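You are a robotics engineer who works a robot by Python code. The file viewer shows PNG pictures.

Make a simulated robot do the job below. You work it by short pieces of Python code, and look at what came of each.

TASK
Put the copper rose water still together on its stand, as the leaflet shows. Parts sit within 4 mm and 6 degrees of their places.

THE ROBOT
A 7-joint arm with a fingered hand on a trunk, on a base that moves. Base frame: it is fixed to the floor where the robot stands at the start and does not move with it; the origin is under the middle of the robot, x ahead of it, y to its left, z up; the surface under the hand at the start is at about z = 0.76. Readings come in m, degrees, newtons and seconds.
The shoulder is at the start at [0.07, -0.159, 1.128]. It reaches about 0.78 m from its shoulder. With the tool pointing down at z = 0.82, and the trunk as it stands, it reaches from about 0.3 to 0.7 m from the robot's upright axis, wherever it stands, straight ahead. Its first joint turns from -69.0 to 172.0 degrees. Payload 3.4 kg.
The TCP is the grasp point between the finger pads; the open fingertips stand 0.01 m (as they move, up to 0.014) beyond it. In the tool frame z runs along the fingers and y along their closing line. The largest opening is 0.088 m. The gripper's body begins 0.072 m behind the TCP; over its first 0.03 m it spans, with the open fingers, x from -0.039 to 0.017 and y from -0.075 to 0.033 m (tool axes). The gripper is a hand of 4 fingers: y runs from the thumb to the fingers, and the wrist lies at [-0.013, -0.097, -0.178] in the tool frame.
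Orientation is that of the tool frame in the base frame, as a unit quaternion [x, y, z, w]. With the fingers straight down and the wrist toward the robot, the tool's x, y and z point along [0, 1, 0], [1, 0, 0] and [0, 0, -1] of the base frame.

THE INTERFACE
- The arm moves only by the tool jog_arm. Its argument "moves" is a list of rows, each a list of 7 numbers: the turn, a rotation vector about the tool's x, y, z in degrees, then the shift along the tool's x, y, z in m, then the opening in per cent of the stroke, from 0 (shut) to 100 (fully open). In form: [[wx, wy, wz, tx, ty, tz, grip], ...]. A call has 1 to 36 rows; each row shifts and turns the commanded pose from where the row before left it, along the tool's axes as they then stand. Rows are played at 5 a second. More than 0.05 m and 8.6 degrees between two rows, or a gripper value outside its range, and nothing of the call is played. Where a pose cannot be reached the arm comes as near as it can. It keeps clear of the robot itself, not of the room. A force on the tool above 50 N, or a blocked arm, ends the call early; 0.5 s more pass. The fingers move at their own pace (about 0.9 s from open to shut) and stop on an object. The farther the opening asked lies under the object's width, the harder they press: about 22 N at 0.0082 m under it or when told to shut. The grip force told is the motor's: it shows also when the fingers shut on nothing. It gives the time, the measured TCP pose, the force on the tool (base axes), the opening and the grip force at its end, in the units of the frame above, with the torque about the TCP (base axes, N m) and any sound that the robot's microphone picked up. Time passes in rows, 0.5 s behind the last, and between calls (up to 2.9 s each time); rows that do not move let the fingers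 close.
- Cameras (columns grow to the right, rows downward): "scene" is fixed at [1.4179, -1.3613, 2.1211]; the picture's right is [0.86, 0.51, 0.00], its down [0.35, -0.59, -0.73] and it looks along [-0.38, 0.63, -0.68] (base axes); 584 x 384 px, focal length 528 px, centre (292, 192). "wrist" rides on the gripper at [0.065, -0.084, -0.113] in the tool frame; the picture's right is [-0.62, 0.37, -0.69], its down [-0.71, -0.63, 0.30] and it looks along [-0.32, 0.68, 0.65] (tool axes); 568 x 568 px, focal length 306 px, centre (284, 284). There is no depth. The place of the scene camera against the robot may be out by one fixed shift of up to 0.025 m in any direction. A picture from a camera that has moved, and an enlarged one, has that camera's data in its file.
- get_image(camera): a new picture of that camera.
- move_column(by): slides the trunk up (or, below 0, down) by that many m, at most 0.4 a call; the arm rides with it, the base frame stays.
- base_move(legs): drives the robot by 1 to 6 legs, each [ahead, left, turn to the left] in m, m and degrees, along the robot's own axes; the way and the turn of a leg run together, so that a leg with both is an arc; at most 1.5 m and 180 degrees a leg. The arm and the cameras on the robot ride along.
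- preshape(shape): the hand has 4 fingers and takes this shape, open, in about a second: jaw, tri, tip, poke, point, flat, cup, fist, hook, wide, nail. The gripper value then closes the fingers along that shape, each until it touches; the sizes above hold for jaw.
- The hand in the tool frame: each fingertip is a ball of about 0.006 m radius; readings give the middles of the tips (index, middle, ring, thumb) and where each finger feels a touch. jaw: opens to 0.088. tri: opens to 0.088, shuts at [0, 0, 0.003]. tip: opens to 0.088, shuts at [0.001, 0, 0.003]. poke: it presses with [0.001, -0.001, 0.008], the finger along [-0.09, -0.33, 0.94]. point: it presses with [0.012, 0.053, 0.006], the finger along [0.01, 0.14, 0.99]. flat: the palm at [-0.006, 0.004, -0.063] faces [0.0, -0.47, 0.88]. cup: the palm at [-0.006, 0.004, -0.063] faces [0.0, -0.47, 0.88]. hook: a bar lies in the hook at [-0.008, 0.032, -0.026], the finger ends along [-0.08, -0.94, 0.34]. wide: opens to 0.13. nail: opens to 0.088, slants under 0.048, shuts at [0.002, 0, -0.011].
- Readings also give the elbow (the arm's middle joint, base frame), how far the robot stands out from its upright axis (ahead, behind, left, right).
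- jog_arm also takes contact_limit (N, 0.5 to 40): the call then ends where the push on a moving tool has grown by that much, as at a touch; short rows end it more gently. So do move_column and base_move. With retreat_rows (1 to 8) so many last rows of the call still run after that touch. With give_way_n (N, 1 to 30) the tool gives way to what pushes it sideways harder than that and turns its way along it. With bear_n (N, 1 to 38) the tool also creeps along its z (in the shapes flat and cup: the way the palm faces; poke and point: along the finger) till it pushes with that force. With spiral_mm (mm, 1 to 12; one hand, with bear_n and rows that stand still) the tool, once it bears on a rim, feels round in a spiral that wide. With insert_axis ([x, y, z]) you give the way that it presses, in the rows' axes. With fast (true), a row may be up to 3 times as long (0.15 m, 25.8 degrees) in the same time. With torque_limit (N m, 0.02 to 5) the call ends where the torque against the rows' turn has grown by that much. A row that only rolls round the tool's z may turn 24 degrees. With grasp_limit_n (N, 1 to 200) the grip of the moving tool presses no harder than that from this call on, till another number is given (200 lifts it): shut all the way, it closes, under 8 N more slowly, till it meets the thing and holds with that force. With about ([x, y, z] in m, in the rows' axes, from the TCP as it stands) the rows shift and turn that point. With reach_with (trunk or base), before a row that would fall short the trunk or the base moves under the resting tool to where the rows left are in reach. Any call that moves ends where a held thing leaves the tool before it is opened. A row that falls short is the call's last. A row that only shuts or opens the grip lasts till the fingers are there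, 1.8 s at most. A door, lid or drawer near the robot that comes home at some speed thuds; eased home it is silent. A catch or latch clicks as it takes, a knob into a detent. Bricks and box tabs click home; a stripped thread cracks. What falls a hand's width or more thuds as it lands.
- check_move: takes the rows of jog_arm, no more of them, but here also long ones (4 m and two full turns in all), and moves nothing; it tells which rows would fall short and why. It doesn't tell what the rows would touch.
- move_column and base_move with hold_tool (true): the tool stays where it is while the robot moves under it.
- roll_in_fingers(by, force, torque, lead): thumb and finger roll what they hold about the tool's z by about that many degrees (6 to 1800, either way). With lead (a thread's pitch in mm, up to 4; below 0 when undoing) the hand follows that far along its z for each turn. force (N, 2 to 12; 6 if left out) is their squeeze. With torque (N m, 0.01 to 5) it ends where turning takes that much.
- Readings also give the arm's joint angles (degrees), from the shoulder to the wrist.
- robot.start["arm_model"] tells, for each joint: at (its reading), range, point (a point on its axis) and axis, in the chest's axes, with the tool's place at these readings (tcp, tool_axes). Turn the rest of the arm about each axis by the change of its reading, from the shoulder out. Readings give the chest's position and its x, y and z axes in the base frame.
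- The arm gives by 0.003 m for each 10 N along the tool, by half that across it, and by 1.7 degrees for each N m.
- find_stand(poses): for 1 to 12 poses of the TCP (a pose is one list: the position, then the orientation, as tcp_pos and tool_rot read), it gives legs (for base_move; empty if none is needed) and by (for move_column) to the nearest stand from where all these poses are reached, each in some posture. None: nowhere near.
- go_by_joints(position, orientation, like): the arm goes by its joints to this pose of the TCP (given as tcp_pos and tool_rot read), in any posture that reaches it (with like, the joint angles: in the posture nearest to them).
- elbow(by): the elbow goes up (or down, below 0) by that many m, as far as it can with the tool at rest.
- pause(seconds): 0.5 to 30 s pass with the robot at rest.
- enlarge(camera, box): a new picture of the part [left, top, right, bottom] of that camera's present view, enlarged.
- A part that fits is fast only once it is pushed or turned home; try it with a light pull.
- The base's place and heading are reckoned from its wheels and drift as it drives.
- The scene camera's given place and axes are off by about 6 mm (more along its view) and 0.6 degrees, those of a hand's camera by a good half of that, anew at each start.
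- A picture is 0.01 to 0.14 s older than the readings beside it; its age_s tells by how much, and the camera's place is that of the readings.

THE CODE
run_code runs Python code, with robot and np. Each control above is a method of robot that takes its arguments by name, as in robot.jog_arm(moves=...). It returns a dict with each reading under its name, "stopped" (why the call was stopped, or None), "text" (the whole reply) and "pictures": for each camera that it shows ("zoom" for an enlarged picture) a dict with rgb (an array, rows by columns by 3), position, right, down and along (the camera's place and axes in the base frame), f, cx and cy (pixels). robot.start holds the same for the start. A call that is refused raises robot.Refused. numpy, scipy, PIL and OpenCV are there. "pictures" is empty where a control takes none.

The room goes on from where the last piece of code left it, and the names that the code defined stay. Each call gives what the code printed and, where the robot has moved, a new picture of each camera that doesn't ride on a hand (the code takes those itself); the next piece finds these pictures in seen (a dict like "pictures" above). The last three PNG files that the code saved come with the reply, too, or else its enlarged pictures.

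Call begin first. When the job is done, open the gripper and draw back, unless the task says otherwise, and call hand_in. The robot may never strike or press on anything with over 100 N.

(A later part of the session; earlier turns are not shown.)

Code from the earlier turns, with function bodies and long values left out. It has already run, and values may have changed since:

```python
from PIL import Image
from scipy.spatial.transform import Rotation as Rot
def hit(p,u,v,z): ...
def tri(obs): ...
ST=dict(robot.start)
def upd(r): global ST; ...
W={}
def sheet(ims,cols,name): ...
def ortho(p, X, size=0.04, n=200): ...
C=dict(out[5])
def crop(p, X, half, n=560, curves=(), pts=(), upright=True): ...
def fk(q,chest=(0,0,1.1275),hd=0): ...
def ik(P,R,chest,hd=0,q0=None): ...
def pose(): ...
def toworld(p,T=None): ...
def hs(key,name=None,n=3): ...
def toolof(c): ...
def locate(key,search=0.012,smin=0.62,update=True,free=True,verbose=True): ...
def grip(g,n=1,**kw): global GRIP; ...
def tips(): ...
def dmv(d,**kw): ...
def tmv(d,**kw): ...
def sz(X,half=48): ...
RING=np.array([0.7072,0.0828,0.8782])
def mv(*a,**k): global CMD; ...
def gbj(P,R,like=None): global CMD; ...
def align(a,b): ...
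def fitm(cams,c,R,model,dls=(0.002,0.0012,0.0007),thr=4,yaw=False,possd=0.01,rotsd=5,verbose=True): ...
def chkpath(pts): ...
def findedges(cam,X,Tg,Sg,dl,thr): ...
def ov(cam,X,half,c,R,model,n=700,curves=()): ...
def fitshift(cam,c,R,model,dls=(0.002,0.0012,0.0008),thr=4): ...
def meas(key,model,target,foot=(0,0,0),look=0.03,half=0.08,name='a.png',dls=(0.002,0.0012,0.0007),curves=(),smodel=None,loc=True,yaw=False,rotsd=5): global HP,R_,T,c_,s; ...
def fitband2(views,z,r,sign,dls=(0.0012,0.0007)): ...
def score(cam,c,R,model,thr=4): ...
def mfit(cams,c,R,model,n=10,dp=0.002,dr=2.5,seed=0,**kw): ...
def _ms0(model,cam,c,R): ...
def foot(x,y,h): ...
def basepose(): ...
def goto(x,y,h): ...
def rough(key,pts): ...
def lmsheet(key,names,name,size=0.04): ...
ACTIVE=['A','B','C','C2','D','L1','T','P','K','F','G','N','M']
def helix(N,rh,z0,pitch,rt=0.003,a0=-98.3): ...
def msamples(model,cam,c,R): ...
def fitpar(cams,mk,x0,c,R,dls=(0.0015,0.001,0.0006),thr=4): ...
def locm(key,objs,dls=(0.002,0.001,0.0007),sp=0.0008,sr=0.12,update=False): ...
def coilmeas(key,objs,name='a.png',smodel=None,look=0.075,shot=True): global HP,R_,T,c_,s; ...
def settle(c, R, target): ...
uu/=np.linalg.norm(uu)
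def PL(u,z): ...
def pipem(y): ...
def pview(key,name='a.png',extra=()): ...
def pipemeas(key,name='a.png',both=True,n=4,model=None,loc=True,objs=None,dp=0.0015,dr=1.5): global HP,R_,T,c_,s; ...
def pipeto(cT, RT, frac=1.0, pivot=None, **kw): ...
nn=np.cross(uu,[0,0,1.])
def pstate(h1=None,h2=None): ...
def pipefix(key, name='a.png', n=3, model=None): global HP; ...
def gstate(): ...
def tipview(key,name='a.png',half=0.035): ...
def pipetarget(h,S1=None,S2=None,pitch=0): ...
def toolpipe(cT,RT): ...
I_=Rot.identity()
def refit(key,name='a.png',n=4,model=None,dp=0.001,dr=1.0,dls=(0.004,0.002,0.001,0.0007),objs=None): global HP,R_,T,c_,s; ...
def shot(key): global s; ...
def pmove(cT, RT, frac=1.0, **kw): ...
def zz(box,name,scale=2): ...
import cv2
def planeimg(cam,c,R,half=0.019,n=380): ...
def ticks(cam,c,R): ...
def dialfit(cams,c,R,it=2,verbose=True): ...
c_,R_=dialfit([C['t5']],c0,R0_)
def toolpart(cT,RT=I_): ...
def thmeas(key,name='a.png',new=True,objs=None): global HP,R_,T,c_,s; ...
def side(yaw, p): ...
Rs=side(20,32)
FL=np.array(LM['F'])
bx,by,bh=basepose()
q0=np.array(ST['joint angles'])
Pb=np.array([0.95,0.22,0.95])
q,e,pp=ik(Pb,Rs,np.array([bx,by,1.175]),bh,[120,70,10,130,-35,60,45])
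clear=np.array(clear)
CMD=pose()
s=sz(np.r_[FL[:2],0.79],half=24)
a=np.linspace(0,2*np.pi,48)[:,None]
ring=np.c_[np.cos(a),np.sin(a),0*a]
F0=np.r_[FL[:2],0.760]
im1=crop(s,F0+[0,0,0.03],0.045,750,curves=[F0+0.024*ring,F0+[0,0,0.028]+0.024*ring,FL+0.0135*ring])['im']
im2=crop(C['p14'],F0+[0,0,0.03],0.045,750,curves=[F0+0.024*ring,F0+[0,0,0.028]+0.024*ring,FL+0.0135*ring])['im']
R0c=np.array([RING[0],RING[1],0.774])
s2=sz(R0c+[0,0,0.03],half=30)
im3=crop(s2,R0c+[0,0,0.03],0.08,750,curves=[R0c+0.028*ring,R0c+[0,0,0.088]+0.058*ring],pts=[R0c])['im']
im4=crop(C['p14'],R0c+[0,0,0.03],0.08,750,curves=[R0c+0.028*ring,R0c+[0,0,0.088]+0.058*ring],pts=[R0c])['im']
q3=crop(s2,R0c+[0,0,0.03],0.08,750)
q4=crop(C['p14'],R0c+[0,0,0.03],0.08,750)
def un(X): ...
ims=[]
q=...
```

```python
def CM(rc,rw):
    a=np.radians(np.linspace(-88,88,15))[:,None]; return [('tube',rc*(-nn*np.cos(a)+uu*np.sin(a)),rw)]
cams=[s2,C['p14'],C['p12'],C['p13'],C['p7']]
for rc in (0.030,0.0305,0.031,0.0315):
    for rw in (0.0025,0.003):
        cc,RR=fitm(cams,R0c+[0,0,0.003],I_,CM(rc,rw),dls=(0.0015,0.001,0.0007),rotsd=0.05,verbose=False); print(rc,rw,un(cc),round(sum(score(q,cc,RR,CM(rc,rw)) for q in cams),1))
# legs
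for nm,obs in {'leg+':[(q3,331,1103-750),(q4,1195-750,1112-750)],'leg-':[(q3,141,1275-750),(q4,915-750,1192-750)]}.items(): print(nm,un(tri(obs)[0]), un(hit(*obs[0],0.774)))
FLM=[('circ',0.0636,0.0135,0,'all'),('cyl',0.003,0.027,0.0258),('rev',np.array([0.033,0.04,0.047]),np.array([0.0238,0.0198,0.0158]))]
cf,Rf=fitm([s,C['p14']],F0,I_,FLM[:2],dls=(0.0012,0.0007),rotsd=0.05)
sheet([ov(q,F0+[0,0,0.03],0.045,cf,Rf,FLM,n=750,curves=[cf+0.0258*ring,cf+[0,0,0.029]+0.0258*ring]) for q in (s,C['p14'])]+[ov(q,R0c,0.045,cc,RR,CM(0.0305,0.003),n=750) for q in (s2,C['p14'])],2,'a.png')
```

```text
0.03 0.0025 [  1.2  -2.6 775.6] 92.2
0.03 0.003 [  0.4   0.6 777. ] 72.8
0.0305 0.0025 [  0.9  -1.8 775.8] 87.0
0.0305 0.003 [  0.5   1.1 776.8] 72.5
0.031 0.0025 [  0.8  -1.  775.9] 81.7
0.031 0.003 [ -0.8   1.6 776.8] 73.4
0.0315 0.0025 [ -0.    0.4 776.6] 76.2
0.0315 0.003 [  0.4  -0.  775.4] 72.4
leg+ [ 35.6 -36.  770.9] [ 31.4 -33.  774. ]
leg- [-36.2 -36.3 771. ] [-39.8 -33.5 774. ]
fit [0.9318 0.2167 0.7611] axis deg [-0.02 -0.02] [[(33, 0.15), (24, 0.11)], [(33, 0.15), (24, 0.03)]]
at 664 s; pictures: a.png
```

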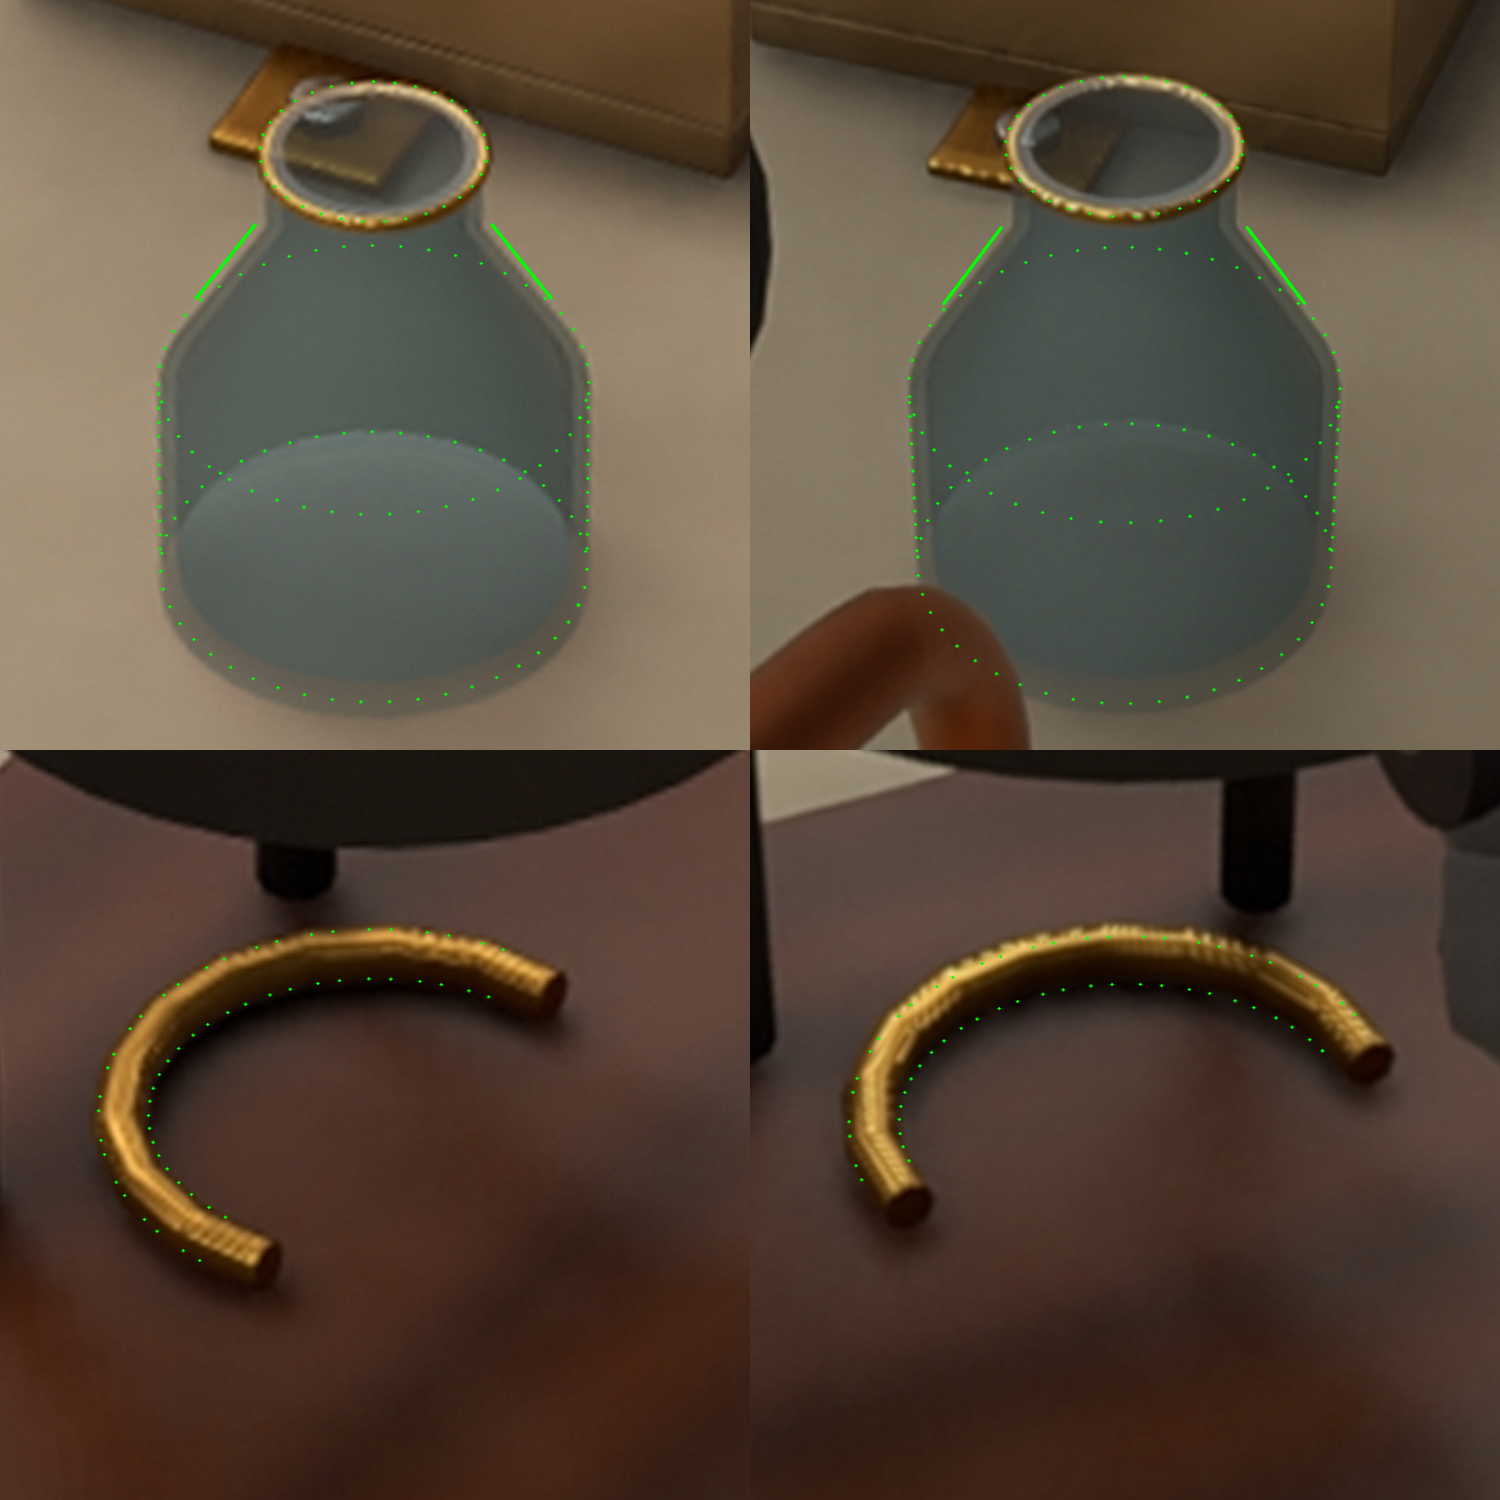

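```python
FLM=[('circ',0.0646,0.0135,0,'all'),('cyl',0.004,0.028,0.0258),('circ',0.0,0.0258,0,'near')]
F0=np.array([0.9318,0.2170,0.760]); GH=0.021
Pg=F0+[0,0,GH]-Rs.apply([0,0,0.003])
pre=Pg-Rs.apply([0,0,0.045])+[0,0,0.004]
print(chkpath([(pre+[0.02,0,0.06],Rs),(pre,Rs),(Pg,Rs)]))
mv(pre+[0.02,0,0.06],Rs,step=0.02,quiet=True); mv(pre,step=0.01,hold=1,contact_limit=4); tips()
hs('k2','a.png')
```

```text
True
t 669.2 world [0.9731 0.2254 0.809 ] err [ 1.5  0.1 -1.4] deg 0.37 F [0.0, 0.6, 0.0] T [0.01, -0.01, 0.0] open 0.0759 gf 0.1 q [108, 76, 0, 112, -39, 64, 42] stop None
    ["joints allow a turn about the tool's z of: [240.0, -310.0]"]
open 0.0759 gf 0.1 [[7.9, 44.5, 4.1], [-7.1, 43.0, 3.2], [-20.7, -6.0, -46.4], [-0.2, -43.4, 2.7]] {}
at 669 s; pictures: scene, a.png
```

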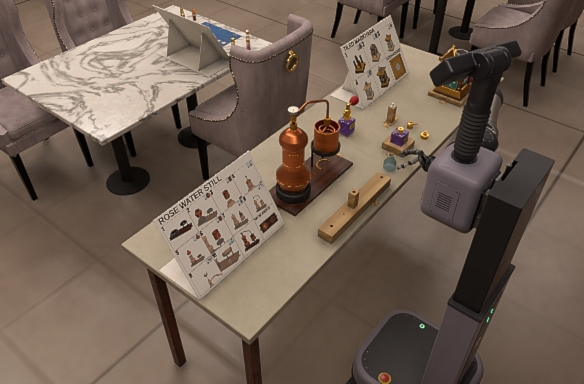

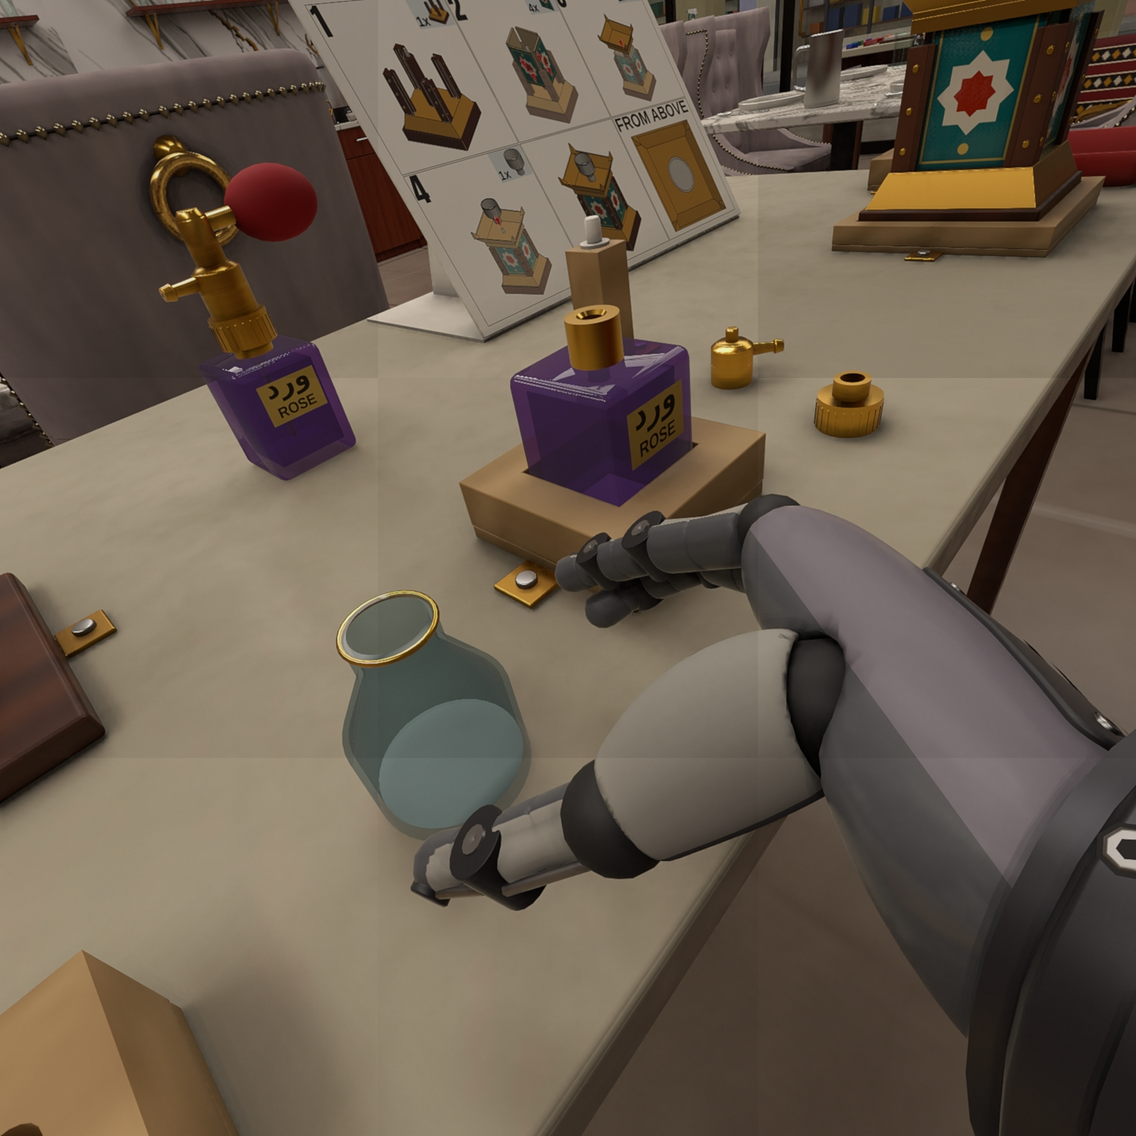

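```python
cam=C['k2']; T=toolof(cam)
FLM=[('cyl',0.004,0.028,0.0258),('cyl',0.053,0.058,0.0129),('circ',0.0,0.0258,0,'all')]
ims=[]
c1,R1=fitm([cam],F0,I_,FLM[:2],dls=(0.004,0.002,0.001,0.0007),rotsd=0.1,possd=0.003)
s=sz(F0+[0,0,0.03],half=24)
print('in tool',np.round(T[1].inv().apply(c1+[0,0,GH]-T[0])*1000,1))
sheet([ov(q,F0+[0,0,0.03],0.045,cc,I_,FLM,n=750,curves=[cc+[0,0,0.0636]+0.0128*ring,cc+[0,0,0.030]+0.0258*ring]) for q,cc in ((cam,c1),(s,F0))],2,'a.png')
```

```text
fit [0.9318 0.2183 0.76  ] axis deg [-0.01  0.  ] [[(24, 0.01), (12, 0.03)]]
in tool [-0.5  0.8 51.3]
at 669 s; pictures: a.png
```

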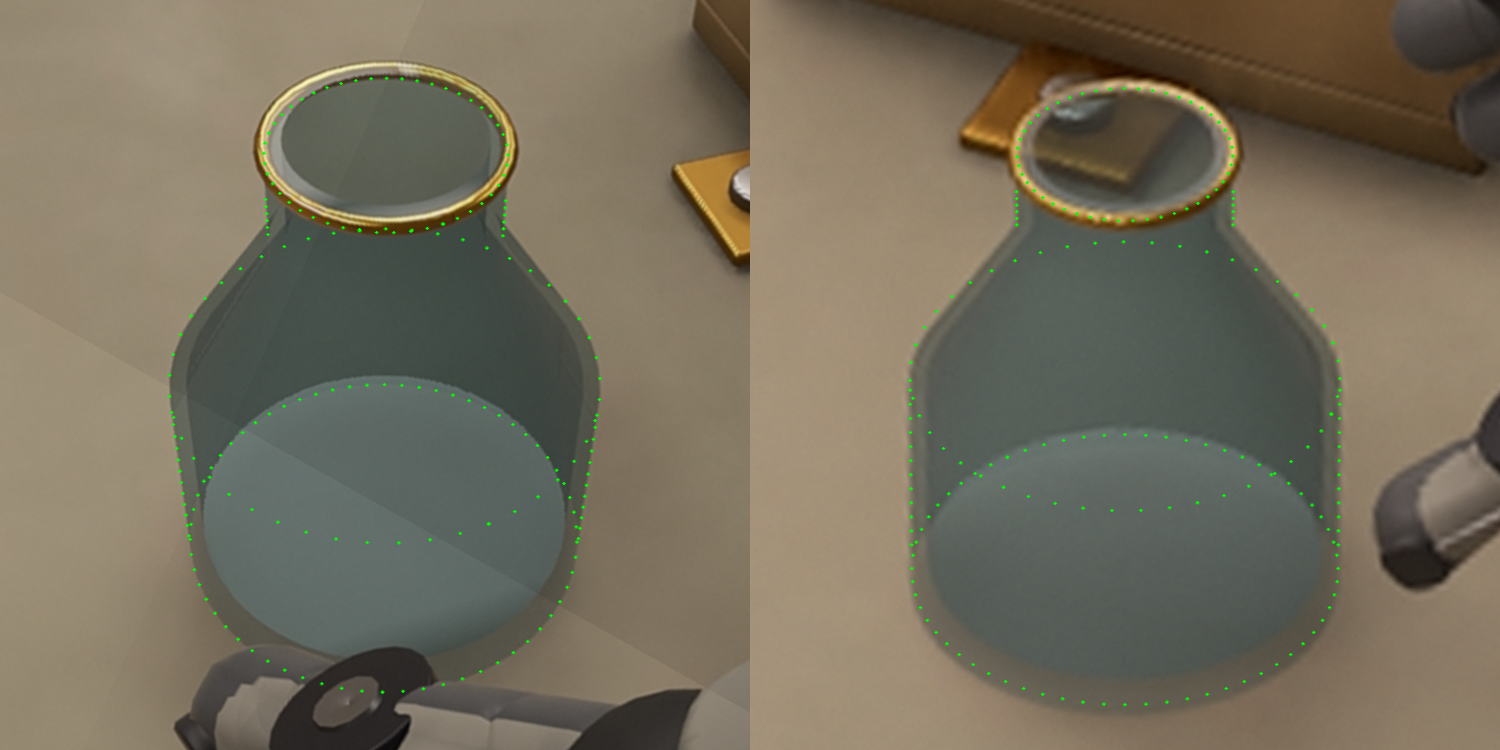

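```python
HP=(T[1].inv().apply(c1-T[0]),T[1].inv())
tmv([0,0.0008,0.030],step=0.006,quiet=True,contact_limit=3)
r=tmv([0,0,0.018],step=0.003,hold=2,contact_limit=2.5)
grip(68,n=3); tips()
def tipcurves(q,T):
    cs=[]
    for t in np.array(ST['fingertips'])[[0,1,3]]:
        p=T[0]+T[1].apply(t); d=p-q['position']; d/=np.linalg.norm(d); e1=np.cross(d,[0,0,1]); e1/=np.linalg.norm(e1); e2=np.cross(d,e1)
        a=np.linspace(0,2*np.pi,24)[:,None]; cs.append(p+0.006*(np.cos(a)*e1+np.sin(a)*e2))
    return cs
FLM=[('cyl',0.004,0.028,0.0258),('cyl',0.053,0.058,0.0129),('circ',0.064,0.0138,0,'all')]
hs('k3'); locm('k3',[(F0,I_,FLM)],dls=(0.003,0.0015,0.0008),sp=0.002,sr=0.1); T=toolof(C['k3']); s=sz(F0+[0,0,0.03],half=24)
print('grip pt in tool',np.round(T[1].inv().apply(F0+[0,0,GH]-T[0])*1000,1),'tip heights',np.round((T[0]+T[1].apply(np.array(ST['fingertips'])))[:,2]*1000-760,1))
sheet([ov(q,F0+[0,0,0.03],0.055,F0,I_,FLM,n=750,curves=tipcurves(q,T)) for q in (C['k3'],s)],2,'a.png')
```

```text
t 673.5 world [0.9328 0.2179 0.7845] err [ 1.1  0.1 -0.5] deg 0.47 F [0.1, 0.2, -0.07] T [0.0, -0.03, 0.0] open 0.0759 gf 0.1 q [91, 64, 14, 104, -31, 67, 47] stop None
    ["joints allow a turn about the tool's z of: [230.0, -310.0]"]
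open 0.0619 gf 0.0 [[6.6, 36.4, 3.2], [-7.9, 35.9, 4.5], [-20.7, -6.0, -46.4], [-0.3, -36.3, 2.6]] {}
locm shift [ 1.15 -1.04 -0.23] rot [-0. -0.  0.] [(61, 0.09)]
grip pt in tool [-1.1  0.5  3.9] tip heights [27.9 15.  31.3 22.4]
at 675 s; pictures: scene, a.png
```

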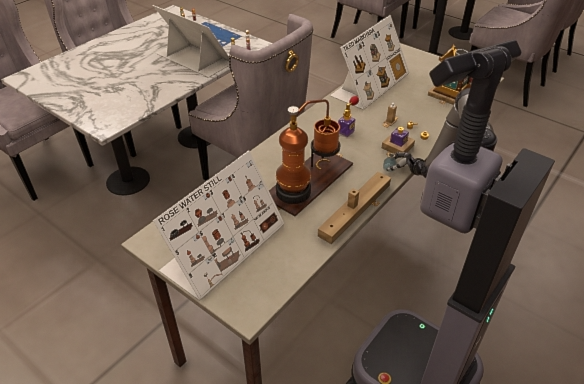

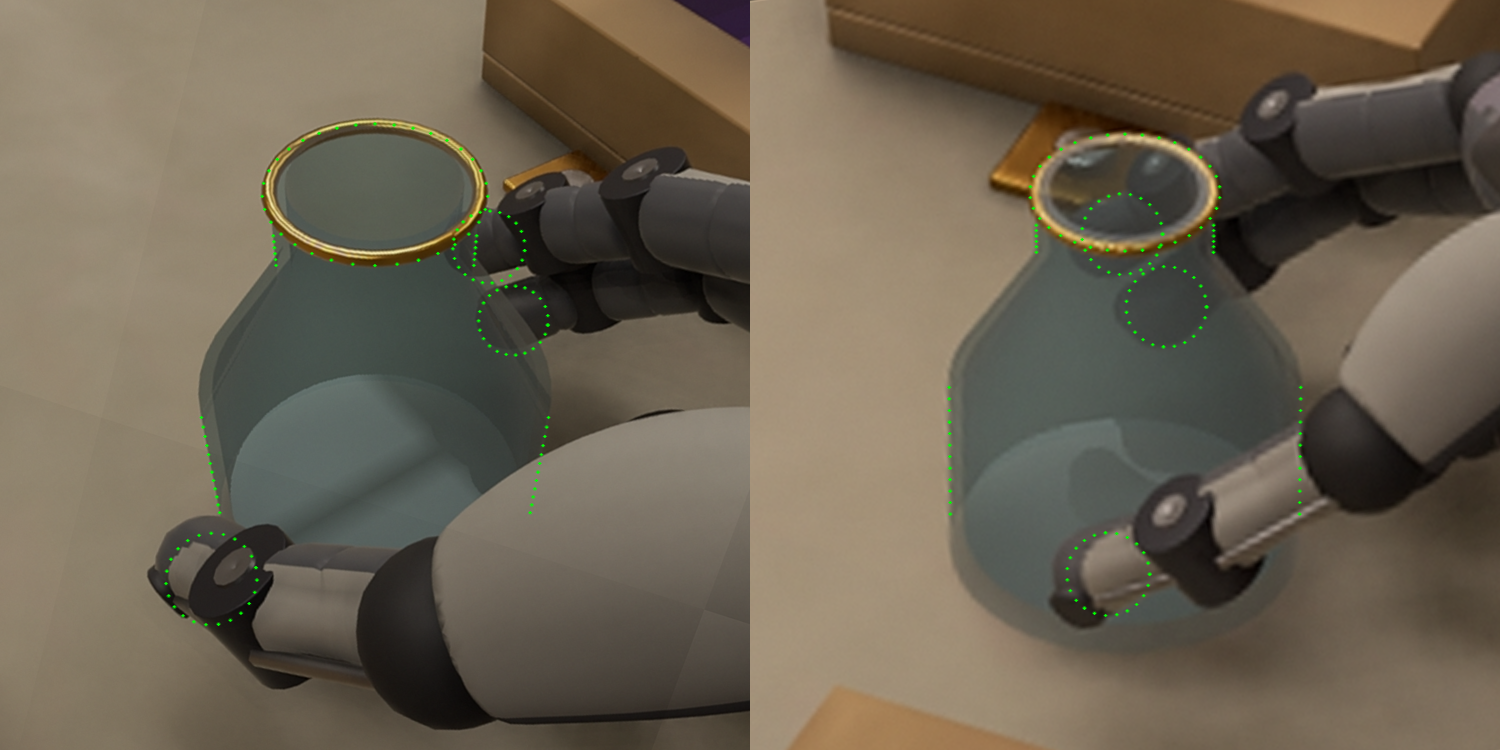

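```python
dmv([0,0,-0.0008],step=0.001,quiet=True)
grip(0,n=5,grasp_limit_n=4); tips(); grip(0,n=3,grasp_limit_n=7); upd(robot.pause(seconds=0.8)); print(ST.get('mean force',ST['force'])); tips()
if 'F' in ACTIVE: ACTIVE.remove('F')
def flmeas(key,name='a.png',objs=None,both=True,n=4,half=0.055,extra=lambda q:[]):
    global T,c_,R_,HP,s
    hs(key)
    if objs: locm(key,objs,dls=(0.004,0.002,0.001,0.0007),sp=0.002,sr=0.15)
    T=toolof(C[key]); c0,R0_=T[0]+T[1].apply(HP[0]),T[1]*HP[1]; s=sz(c0+[0,0,0.03],half=30)
    c_,R_=mfit([C[key],s] if both else [C[key]],c0,R0_,FLM,n=n,dp=0.001,dr=1.5,dls=(0.003,0.0015,0.0008))
    HP=(T[1].inv().apply(c_-T[0]),T[1].inv()*R_)
    print('grip pt in tool',np.round(T[1].inv().apply(c_+R_.apply([0,0,GH])-T[0])*1000,1),'tip heights on flask',np.round(R_.inv().apply(T[0]+T[1].apply(np.array(ST['fingertips']))-c_)[:,2]*1000,1),'T-pose',np.round((T[0]-pose()[0])*1000,1))
    sheet([ov(q,c_+[0,0,0.03],half,c_,R_,FLM,n=750,curves=[c_+R_.apply(0.0258*ring)]+extra(q)) for q in (C[key],s)],2,name)
HP=(T[1].inv().apply(F0-T[0]),T[1].inv())
dmv([0,0,0.008],step=0.002,hold=3,contact_limit=4); upd(robot.pause(seconds=2)); print(ST.get('mean force',ST['force'])); tips()
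flmeas('k4')
```

```text
open 0.0456 gf 4.4 [[8.0, 29.1, 3.4], [-7.8, 28.2, 3.6], [-21.4, -5.7, -51.1], [-0.3, -30.7, 3.2]] {'touch': [[0.0075, 0.0244, 0.0026], [-0.0075, 0.0227, 0.0038], None, [-0.0003, -0.0261, 0.0018]]}
[-0.24, 0.18, 0.2]
open 0.0444 gf 7.3 [[7.3, 27.6, 2.1], [-8.1, 26.2, 2.8], [-20.9, -2.9, -54.5], [-0.3, -30.7, 3.2]] {'touch': [[0.0064, 0.0238, 0.0017], [-0.0067, 0.0221, 0.0035], None, [0.0001, -0.0257, 0.0017]]}
t 681.3 world [0.9334 0.2175 0.7917] err [ 1.7 -0.3 -0.5] deg 0.37 F [-0.17, 0.12, -0.53] T [0.01, 0.01, -0.04] open 0.0445 gf 7.6 q [94, 65, 13, 106, -31, 66, 45] stop None
    ['touch: [[0.0065, 0.0236, 0.0008], [-0.0078, 0.0235, 0.0042], -, [0.0, -0.0259, 0.0014]]', "joints allow a turn about the tool's z of: [230.0, -310.0]"]
[0.06, -0.18, -0.55]
open 0.0445 gf 6.9 [[7.7, 26.8, 3.3], [-8.1, 26.2, 2.8], [-20.9, -2.9, -54.5], [-0.3, -30.7, 3.2]] {'touch': [[0.0054, 0.0244, 0.0012], [-0.0068, 0.0228, 0.004], None, [0.0001, -0.0257, 0.0014]]}
score 61.7
fit [0.9308 0.2164 0.7672] axis deg [2.94 1.68] [[(14, 0.07), (12, 0.15), (33, 0.19)], [(24, 0.13), (12, 0.45), (34, 0.15)]]
grip pt in tool [-1.4 -1.2  3.5] tip heights on flask [29.  16.4 38.8 21.6] T-pose [ 0.4  1.2 -0.5]
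at 683 s; pictures: scene, a.png
```

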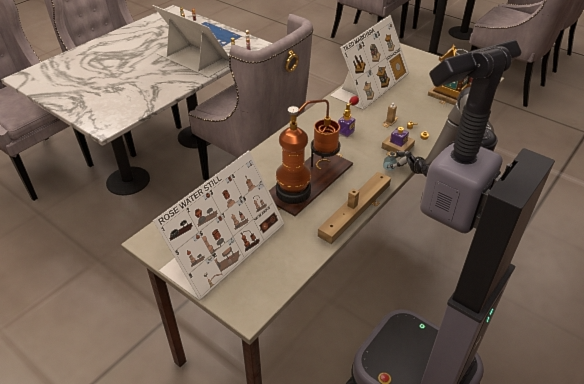

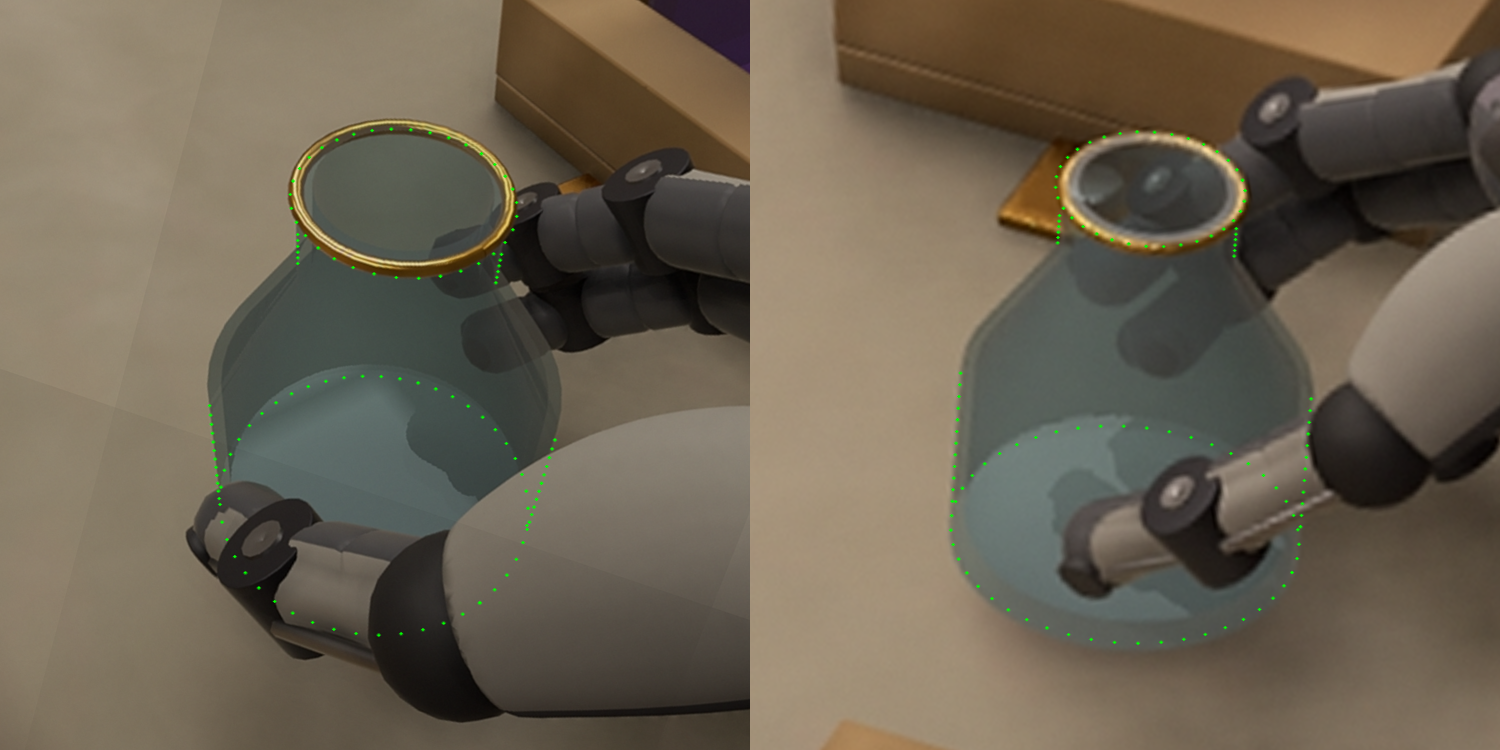

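```python
upd(robot.pause(seconds=6)); print(ST.get('mean force',ST['force'])); tips()
flmeas('k5')
```

```text
[0.02, 0.0, -0.37]
open 0.0445 gf 7.0 [[7.7, 26.8, 3.3], [-8.1, 26.2, 2.8], [-20.9, -2.9, -54.5], [-0.3, -30.7, 3.2]] {'touch': [[0.0059, 0.0237, 0.0015], [-0.0073, 0.0225, 0.0046], None, [0.0002, -0.0259, 0.0023]]}
score 59.1
fit [0.9307 0.2164 0.7672] axis deg [2.99 1.69] [[(14, 0.08), (12, 0.16), (33, 0.19)], [(23, 0.1), (12, 0.45), (34, 0.14)]]
grip pt in tool [-1.4 -1.2  3.5] tip heights on flask [29.  16.5 38.9 21.6] T-pose [ 0.4  1.2 -0.5]
at 689 s; pictures: scene, a.png
```

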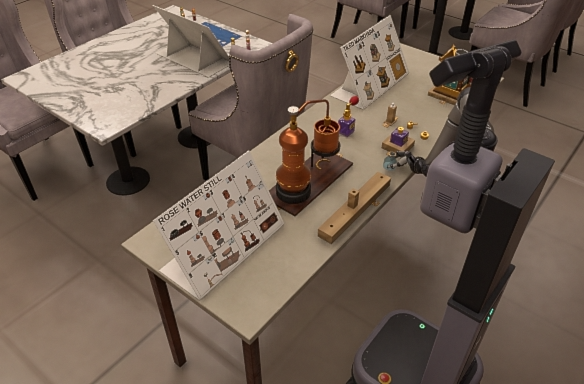

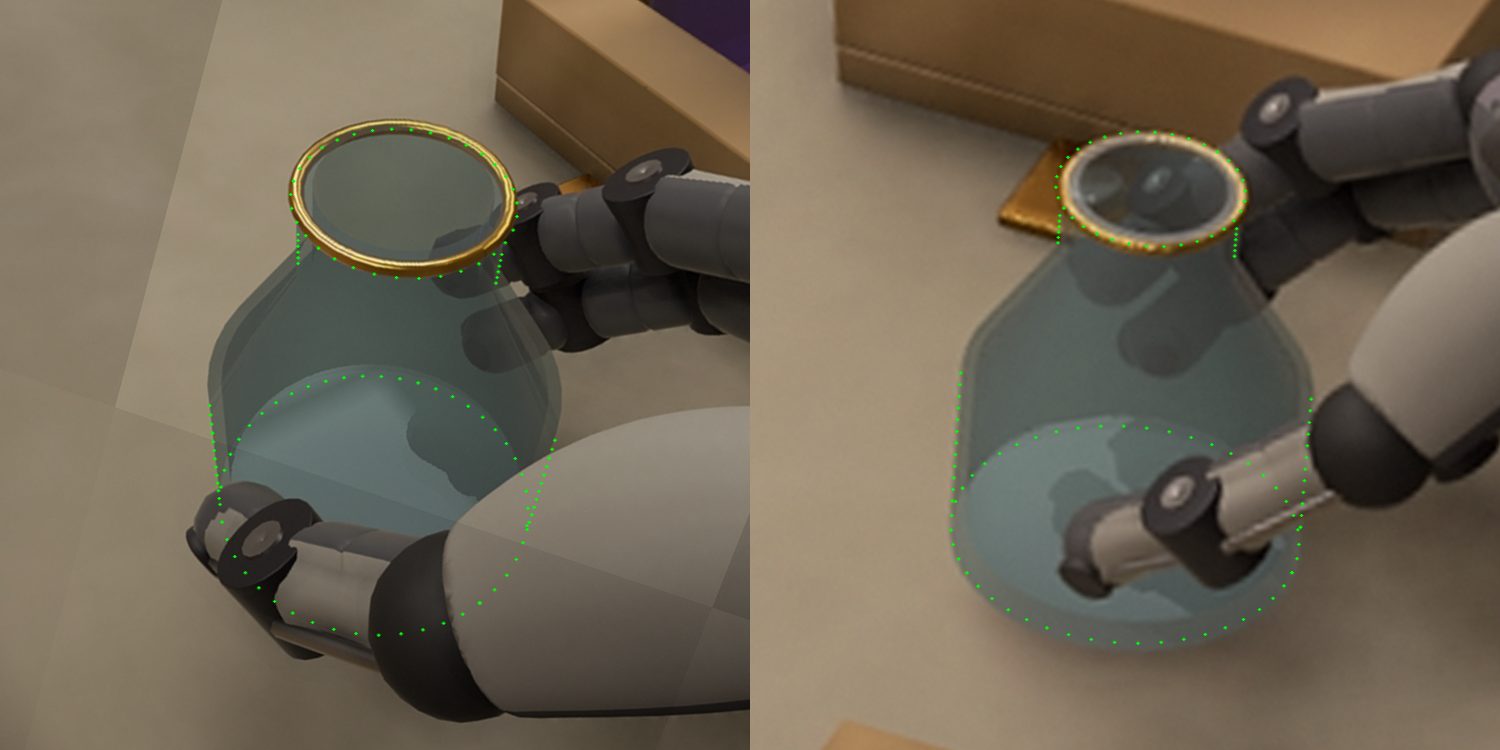

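```python
FC=np.array([RING[0],RING[1],0.772])
def flpose(cT,frac=0.7):
    ax=(CMD[1]*HP[1]).apply([0,0,1]); Q=Rot.from_rotvec(align(ax,[0,0,1]).as_rotvec()*frac); Rt=Q*CMD[1]
    return cT-Rt.apply(HP[0]),Rt
Pt,Rt=flpose(FC+0.095*nn+[0,0,0.02]); print(Pt,np.round(Rt.apply([0,0,1]),3))
Pe,_=flpose(FC)
w1=CMD[0]+[0,0,0.05]; w2=np.r_[Pt[:2],w1[2]]
print(chkpath([(w1,Rt),(w2,Rt),(Pt,Rt),(Pe,Rt)]))
mv(w1,Rt,step=0.008,quiet=True); mv(w2,step=0.012,contact_limit=5); mv(Pt,step=0.005,hold=1,contact_limit=3); tips()
hs('k6','a.png')
s=sz(FC+0.05*nn+[0,0,0.05],half=45); crop(s,FC+0.07*nn+[0,0,0.05],0.13,900)['im'].save('b.png')
```

```text
[0.8034 0.0706 0.8162] [-0.808 -0.161 -0.566]
True
t 700.1 world [0.8047 0.072  0.8399] err [ 1.3  1.4 -2.3] deg 0.34 F [0.3, -0.8, -0.7] T [0.0, -0.04, -0.04] open 0.0445 gf 7.5 q [95, 40, 31, 108, 4, 74, 29] stop None
    ['touch: [[0.0054, 0.0243, 0.0011], [-0.0081, 0.0234, 0.0041], -, [-0.0001, -0.0263, 0.0021]]', "joints allow a turn about the tool's z of: [220.0, -250.0]"]
t 702.1 world [0.8035 0.0706 0.8137] err [ 0.1 -0.  -2.5] deg 0.34 F [0.6, 0.1, -0.9] T [-0.03, 0.0, 0.01] open 0.0445 gf 7.6 q [90, 37, 32, 104, 2, 74, 32] stop None
    ['touch: [[0.0061, 0.024, 0.0012], [-0.0075, 0.0233, 0.004], -, [-0.0002, -0.0259, 0.0021]]', "joints allow a turn about the tool's z of: [220.0, -270.0]"]
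open 0.0445 gf 7.6 [[7.7, 26.8, 3.3], [-8.1, 26.2, 2.8], [-20.9, -2.9, -54.5], [-0.3, -30.7, 3.2]] {'touch': [[0.0061, 0.024, 0.0012], [-0.0075, 0.0233, 0.004], None, [-0.0002, -0.0259, 0.0021]]}
at 702 s; pictures: scene, a.png, b.png
```

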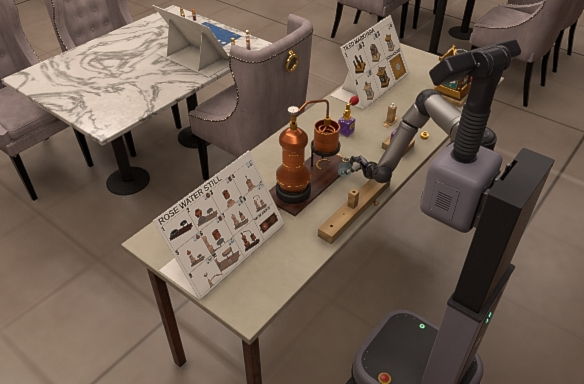

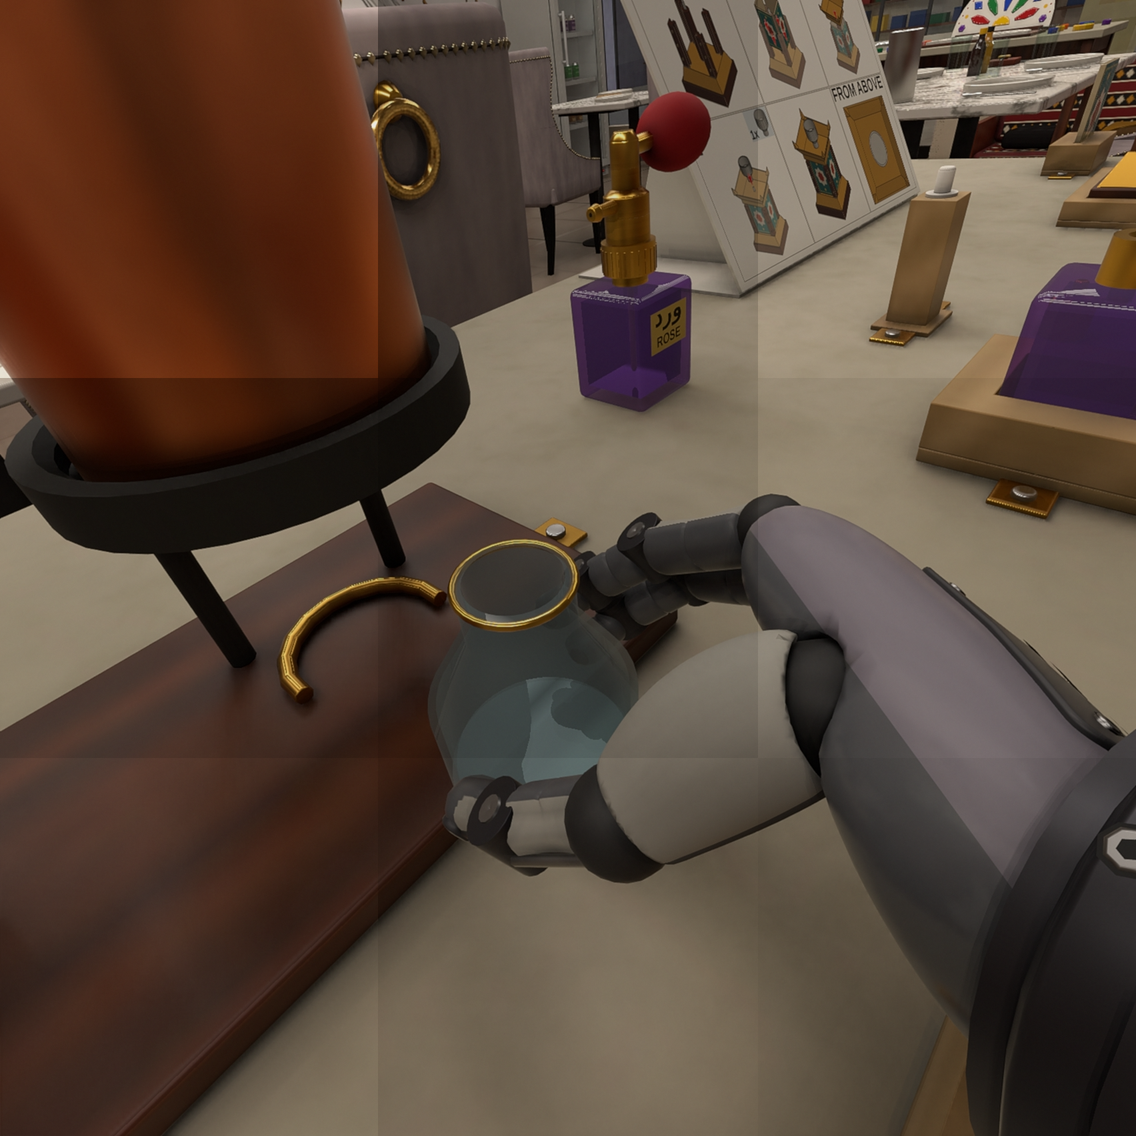

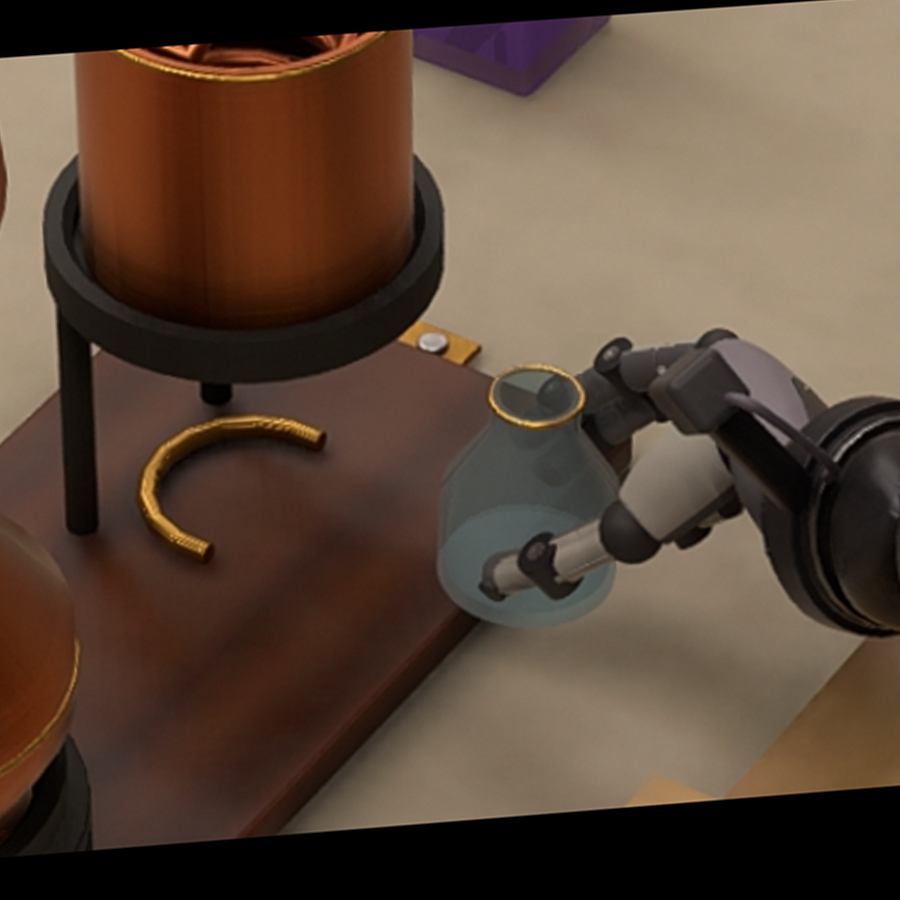

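```python
def UN(u,n,z): return uu*u+nn*n+np.array([0,0,z])
a_=np.radians(np.linspace(-88,88,15))[:,None]
def STM(x):
    return [('cyl',UN(-x[0],-x[1],0.004),UN(-x[0],-x[1],0.04),x[2]),('cyl',UN(x[0],-x[1],0.003),UN(x[0],-x[1],0.012),x[2]),
            ('tube',x[3]*(-nn*np.cos(a_)+uu*np.sin(a_))+[0,0,x[4]],x[5]),('circ',x[6],x[7],0,(0,70))]
x0=[0.036,0.036,0.0046,0.0305,0.004,0.0028,0.0915,0.058]
sS=sz(FC+[0,0,0.04],half=30)
xs,sc_=fitpar([sS,C['p14'],C['p13'],C['p7']],STM,x0,FC,I_); print(np.round(xs,4),sc_)
STAND=STM(xs)
C['k6']=toworld(W['k6']['odo']); locm('k6',[(FC,I_,STAND)],dls=(0.004,0.002,0.001,0.0007),sp=0.002,sr=0.15)
sheet([ov(q,FC+[0,0,0.04],0.075,FC,I_,STAND,n=750) for q in (C['k6'],sS)],2,'a.png')
```

```text
[0.0359 0.036  0.0048 0.0307 0.0053 0.0017 0.0917 0.0581] 0.39016453526423533
locm shift [-0.25 -0.3  -0.22] rot [-0.31  0.15 -0.01] [(139, 0.08)]
at 702 s; pictures: a.png
```

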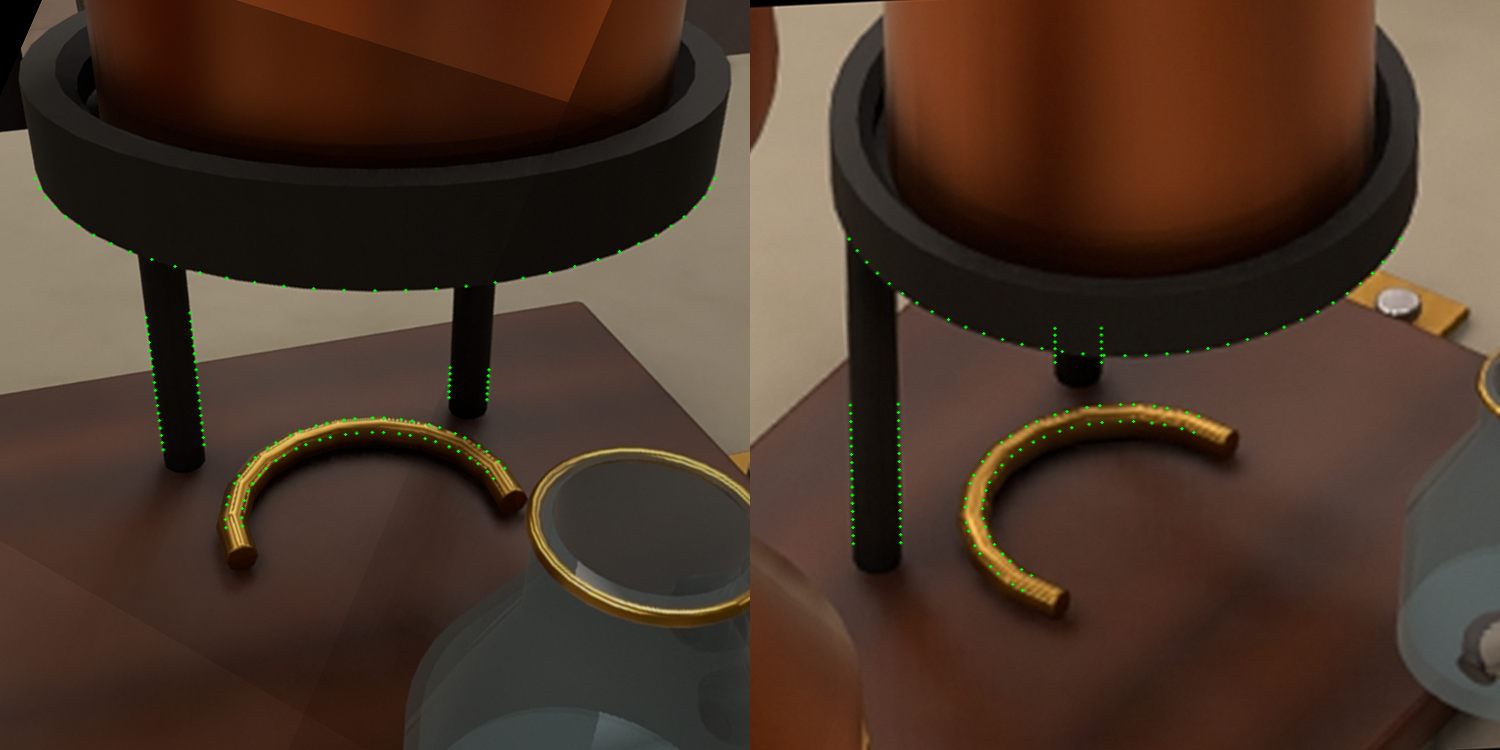

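```python
a2=np.linspace(0,2*np.pi,25)[:,None]; circ=np.c_[np.cos(a2),np.sin(a2),0*a2]
# calibrate the flask model on the upright pictures
s_up=None
def FM(x): return [('cyl',0.006,0.028,x[0]),('circ',x[1],x[2],0,'all'),('circ',x[3],x[4],0,(110,180))]
xf,sc_=fitpar([C['k3'],C['p14'],C['p13'],C['p12']],FM,[0.0258,0.064,0.0138,0.003,0.0238],F0,I_,dls=(0.001,0.0006)); print(np.round(xf,4),sc_)
FLM=FM(xf)
def flstate():
    B=np.array([uu,nn,[0,0,1.]]); print('bottom - place (u,n,z) mm',np.round(B@(c_-FC)*1000,1),'lean deg (u,n)',np.round(np.degrees(B@R_.apply([0,0,1]))[:2],2))
SO=[(FC,I_,STAND)]
flmeas('k7','b.png',objs=SO); flstate()
```

```text
Traceback (most recent call last):
  File "code148", line 5, in <module>
    xf,sc_=fitpar([C['k3'],C['p14'],C['p13'],C['p12']],FM,[0.0258,0.064,0.0138,0.003,0.0238],F0,I_,dls=(0.001,0.0006)); print(np.round(xf,4),sc_)
           ~~~~~~^^^^^^^^^^^^^^^^^^^^^^^^^^^^^^^^^^^^^^^^^^^^^^^^^^^^^^^^^^^^^^^^^^^^^^^^^^^^^^^^^^^^^^^^^^^^^^^^^^^^^
  File "code82", line 24, in fitpar
    x=least_squares(f,x,loss='cauchy',f_scale=.15,x_scale=1e-3).x
      ~~~~~~~~~~~~~^^^^^^^^^^^^^^^^^^^^^^^^^^^^^^^^^^^^^^^^^^^^
  File "code82", line 23, in <lambda>
    f=lambda y:np.r_[np.concatenate([(((proj(cam,msamples(mk(y),cam,c,R)[0])-E)*nr).sum(1)/sc*1000)[ok] for cam,ok,E,nr,sc in D]),(y-x)*10]
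                                        ~~~~~~~~~~~~~~~~~~~~~~~~~~~~~~~~~~~~^~
ValueError: operands could not be broadcast together with shapes (78,2) (79,2)
at 702 s; pictures: none, as the robot has not moved
```

```python
def FM(x): return [('cyl',0.006,0.028,0.0258),('tube',0.0128*circ+[0,0,x[0]],x[1],(0.5,)),('circ',x[2],0.0238,0,(110,180))]
xf,sc_=fitpar([C['k3'],C['p14'],C['p13'],C['p12']],FM,[0.0638,0.001,0.003],F0,I_,dls=(0.001,0.0006)); print(np.round(xf,4),sc_)
FLM=FM(xf)
def flstate():
    B=np.array([uu,nn,[0,0,1.]]); print('bottom - place (u,n,z) mm',np.round(B@(c_-FC)*1000,1),'lean deg (u,n)',np.round(np.degrees(B@R_.apply([0,0,1]))[:2],2))
SO=[(FC,I_,STAND)]
sheet([ov(q,F0+[0,0,0.03],0.045,F0,I_,FLM,n=750) for q in (C['k3'],C['p14'])],2,'a.png')
flmeas('k7','b.png',objs=SO); flstate()
```

```text
[0.0641 0.0004 0.0032] 0.2928392237468112
locm shift [-0.29 -0.28 -0.21] rot [-0.33  0.16 -0.01] [(139, 0.08)]
score 83.3
fit [0.8021 0.0691 0.7897] axis deg [2.25 0.29] [[(14, 0.01), (47, 0.3), (23, 0.04)], [(14, 0.17), (48, 0.2), (22, 0.22)]]
grip pt in tool [-0.3 -1.   2.9] tip heights on flask [27.1 14.8 39.2 20.7] T-pose [ 1.4 -0.  -1.1]
bottom - place (u,n,z) mm [ 0.3 95.9 17.7] lean deg (u,n) [0.61 2.18]
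at 702 s; pictures: a.png, b.png
```

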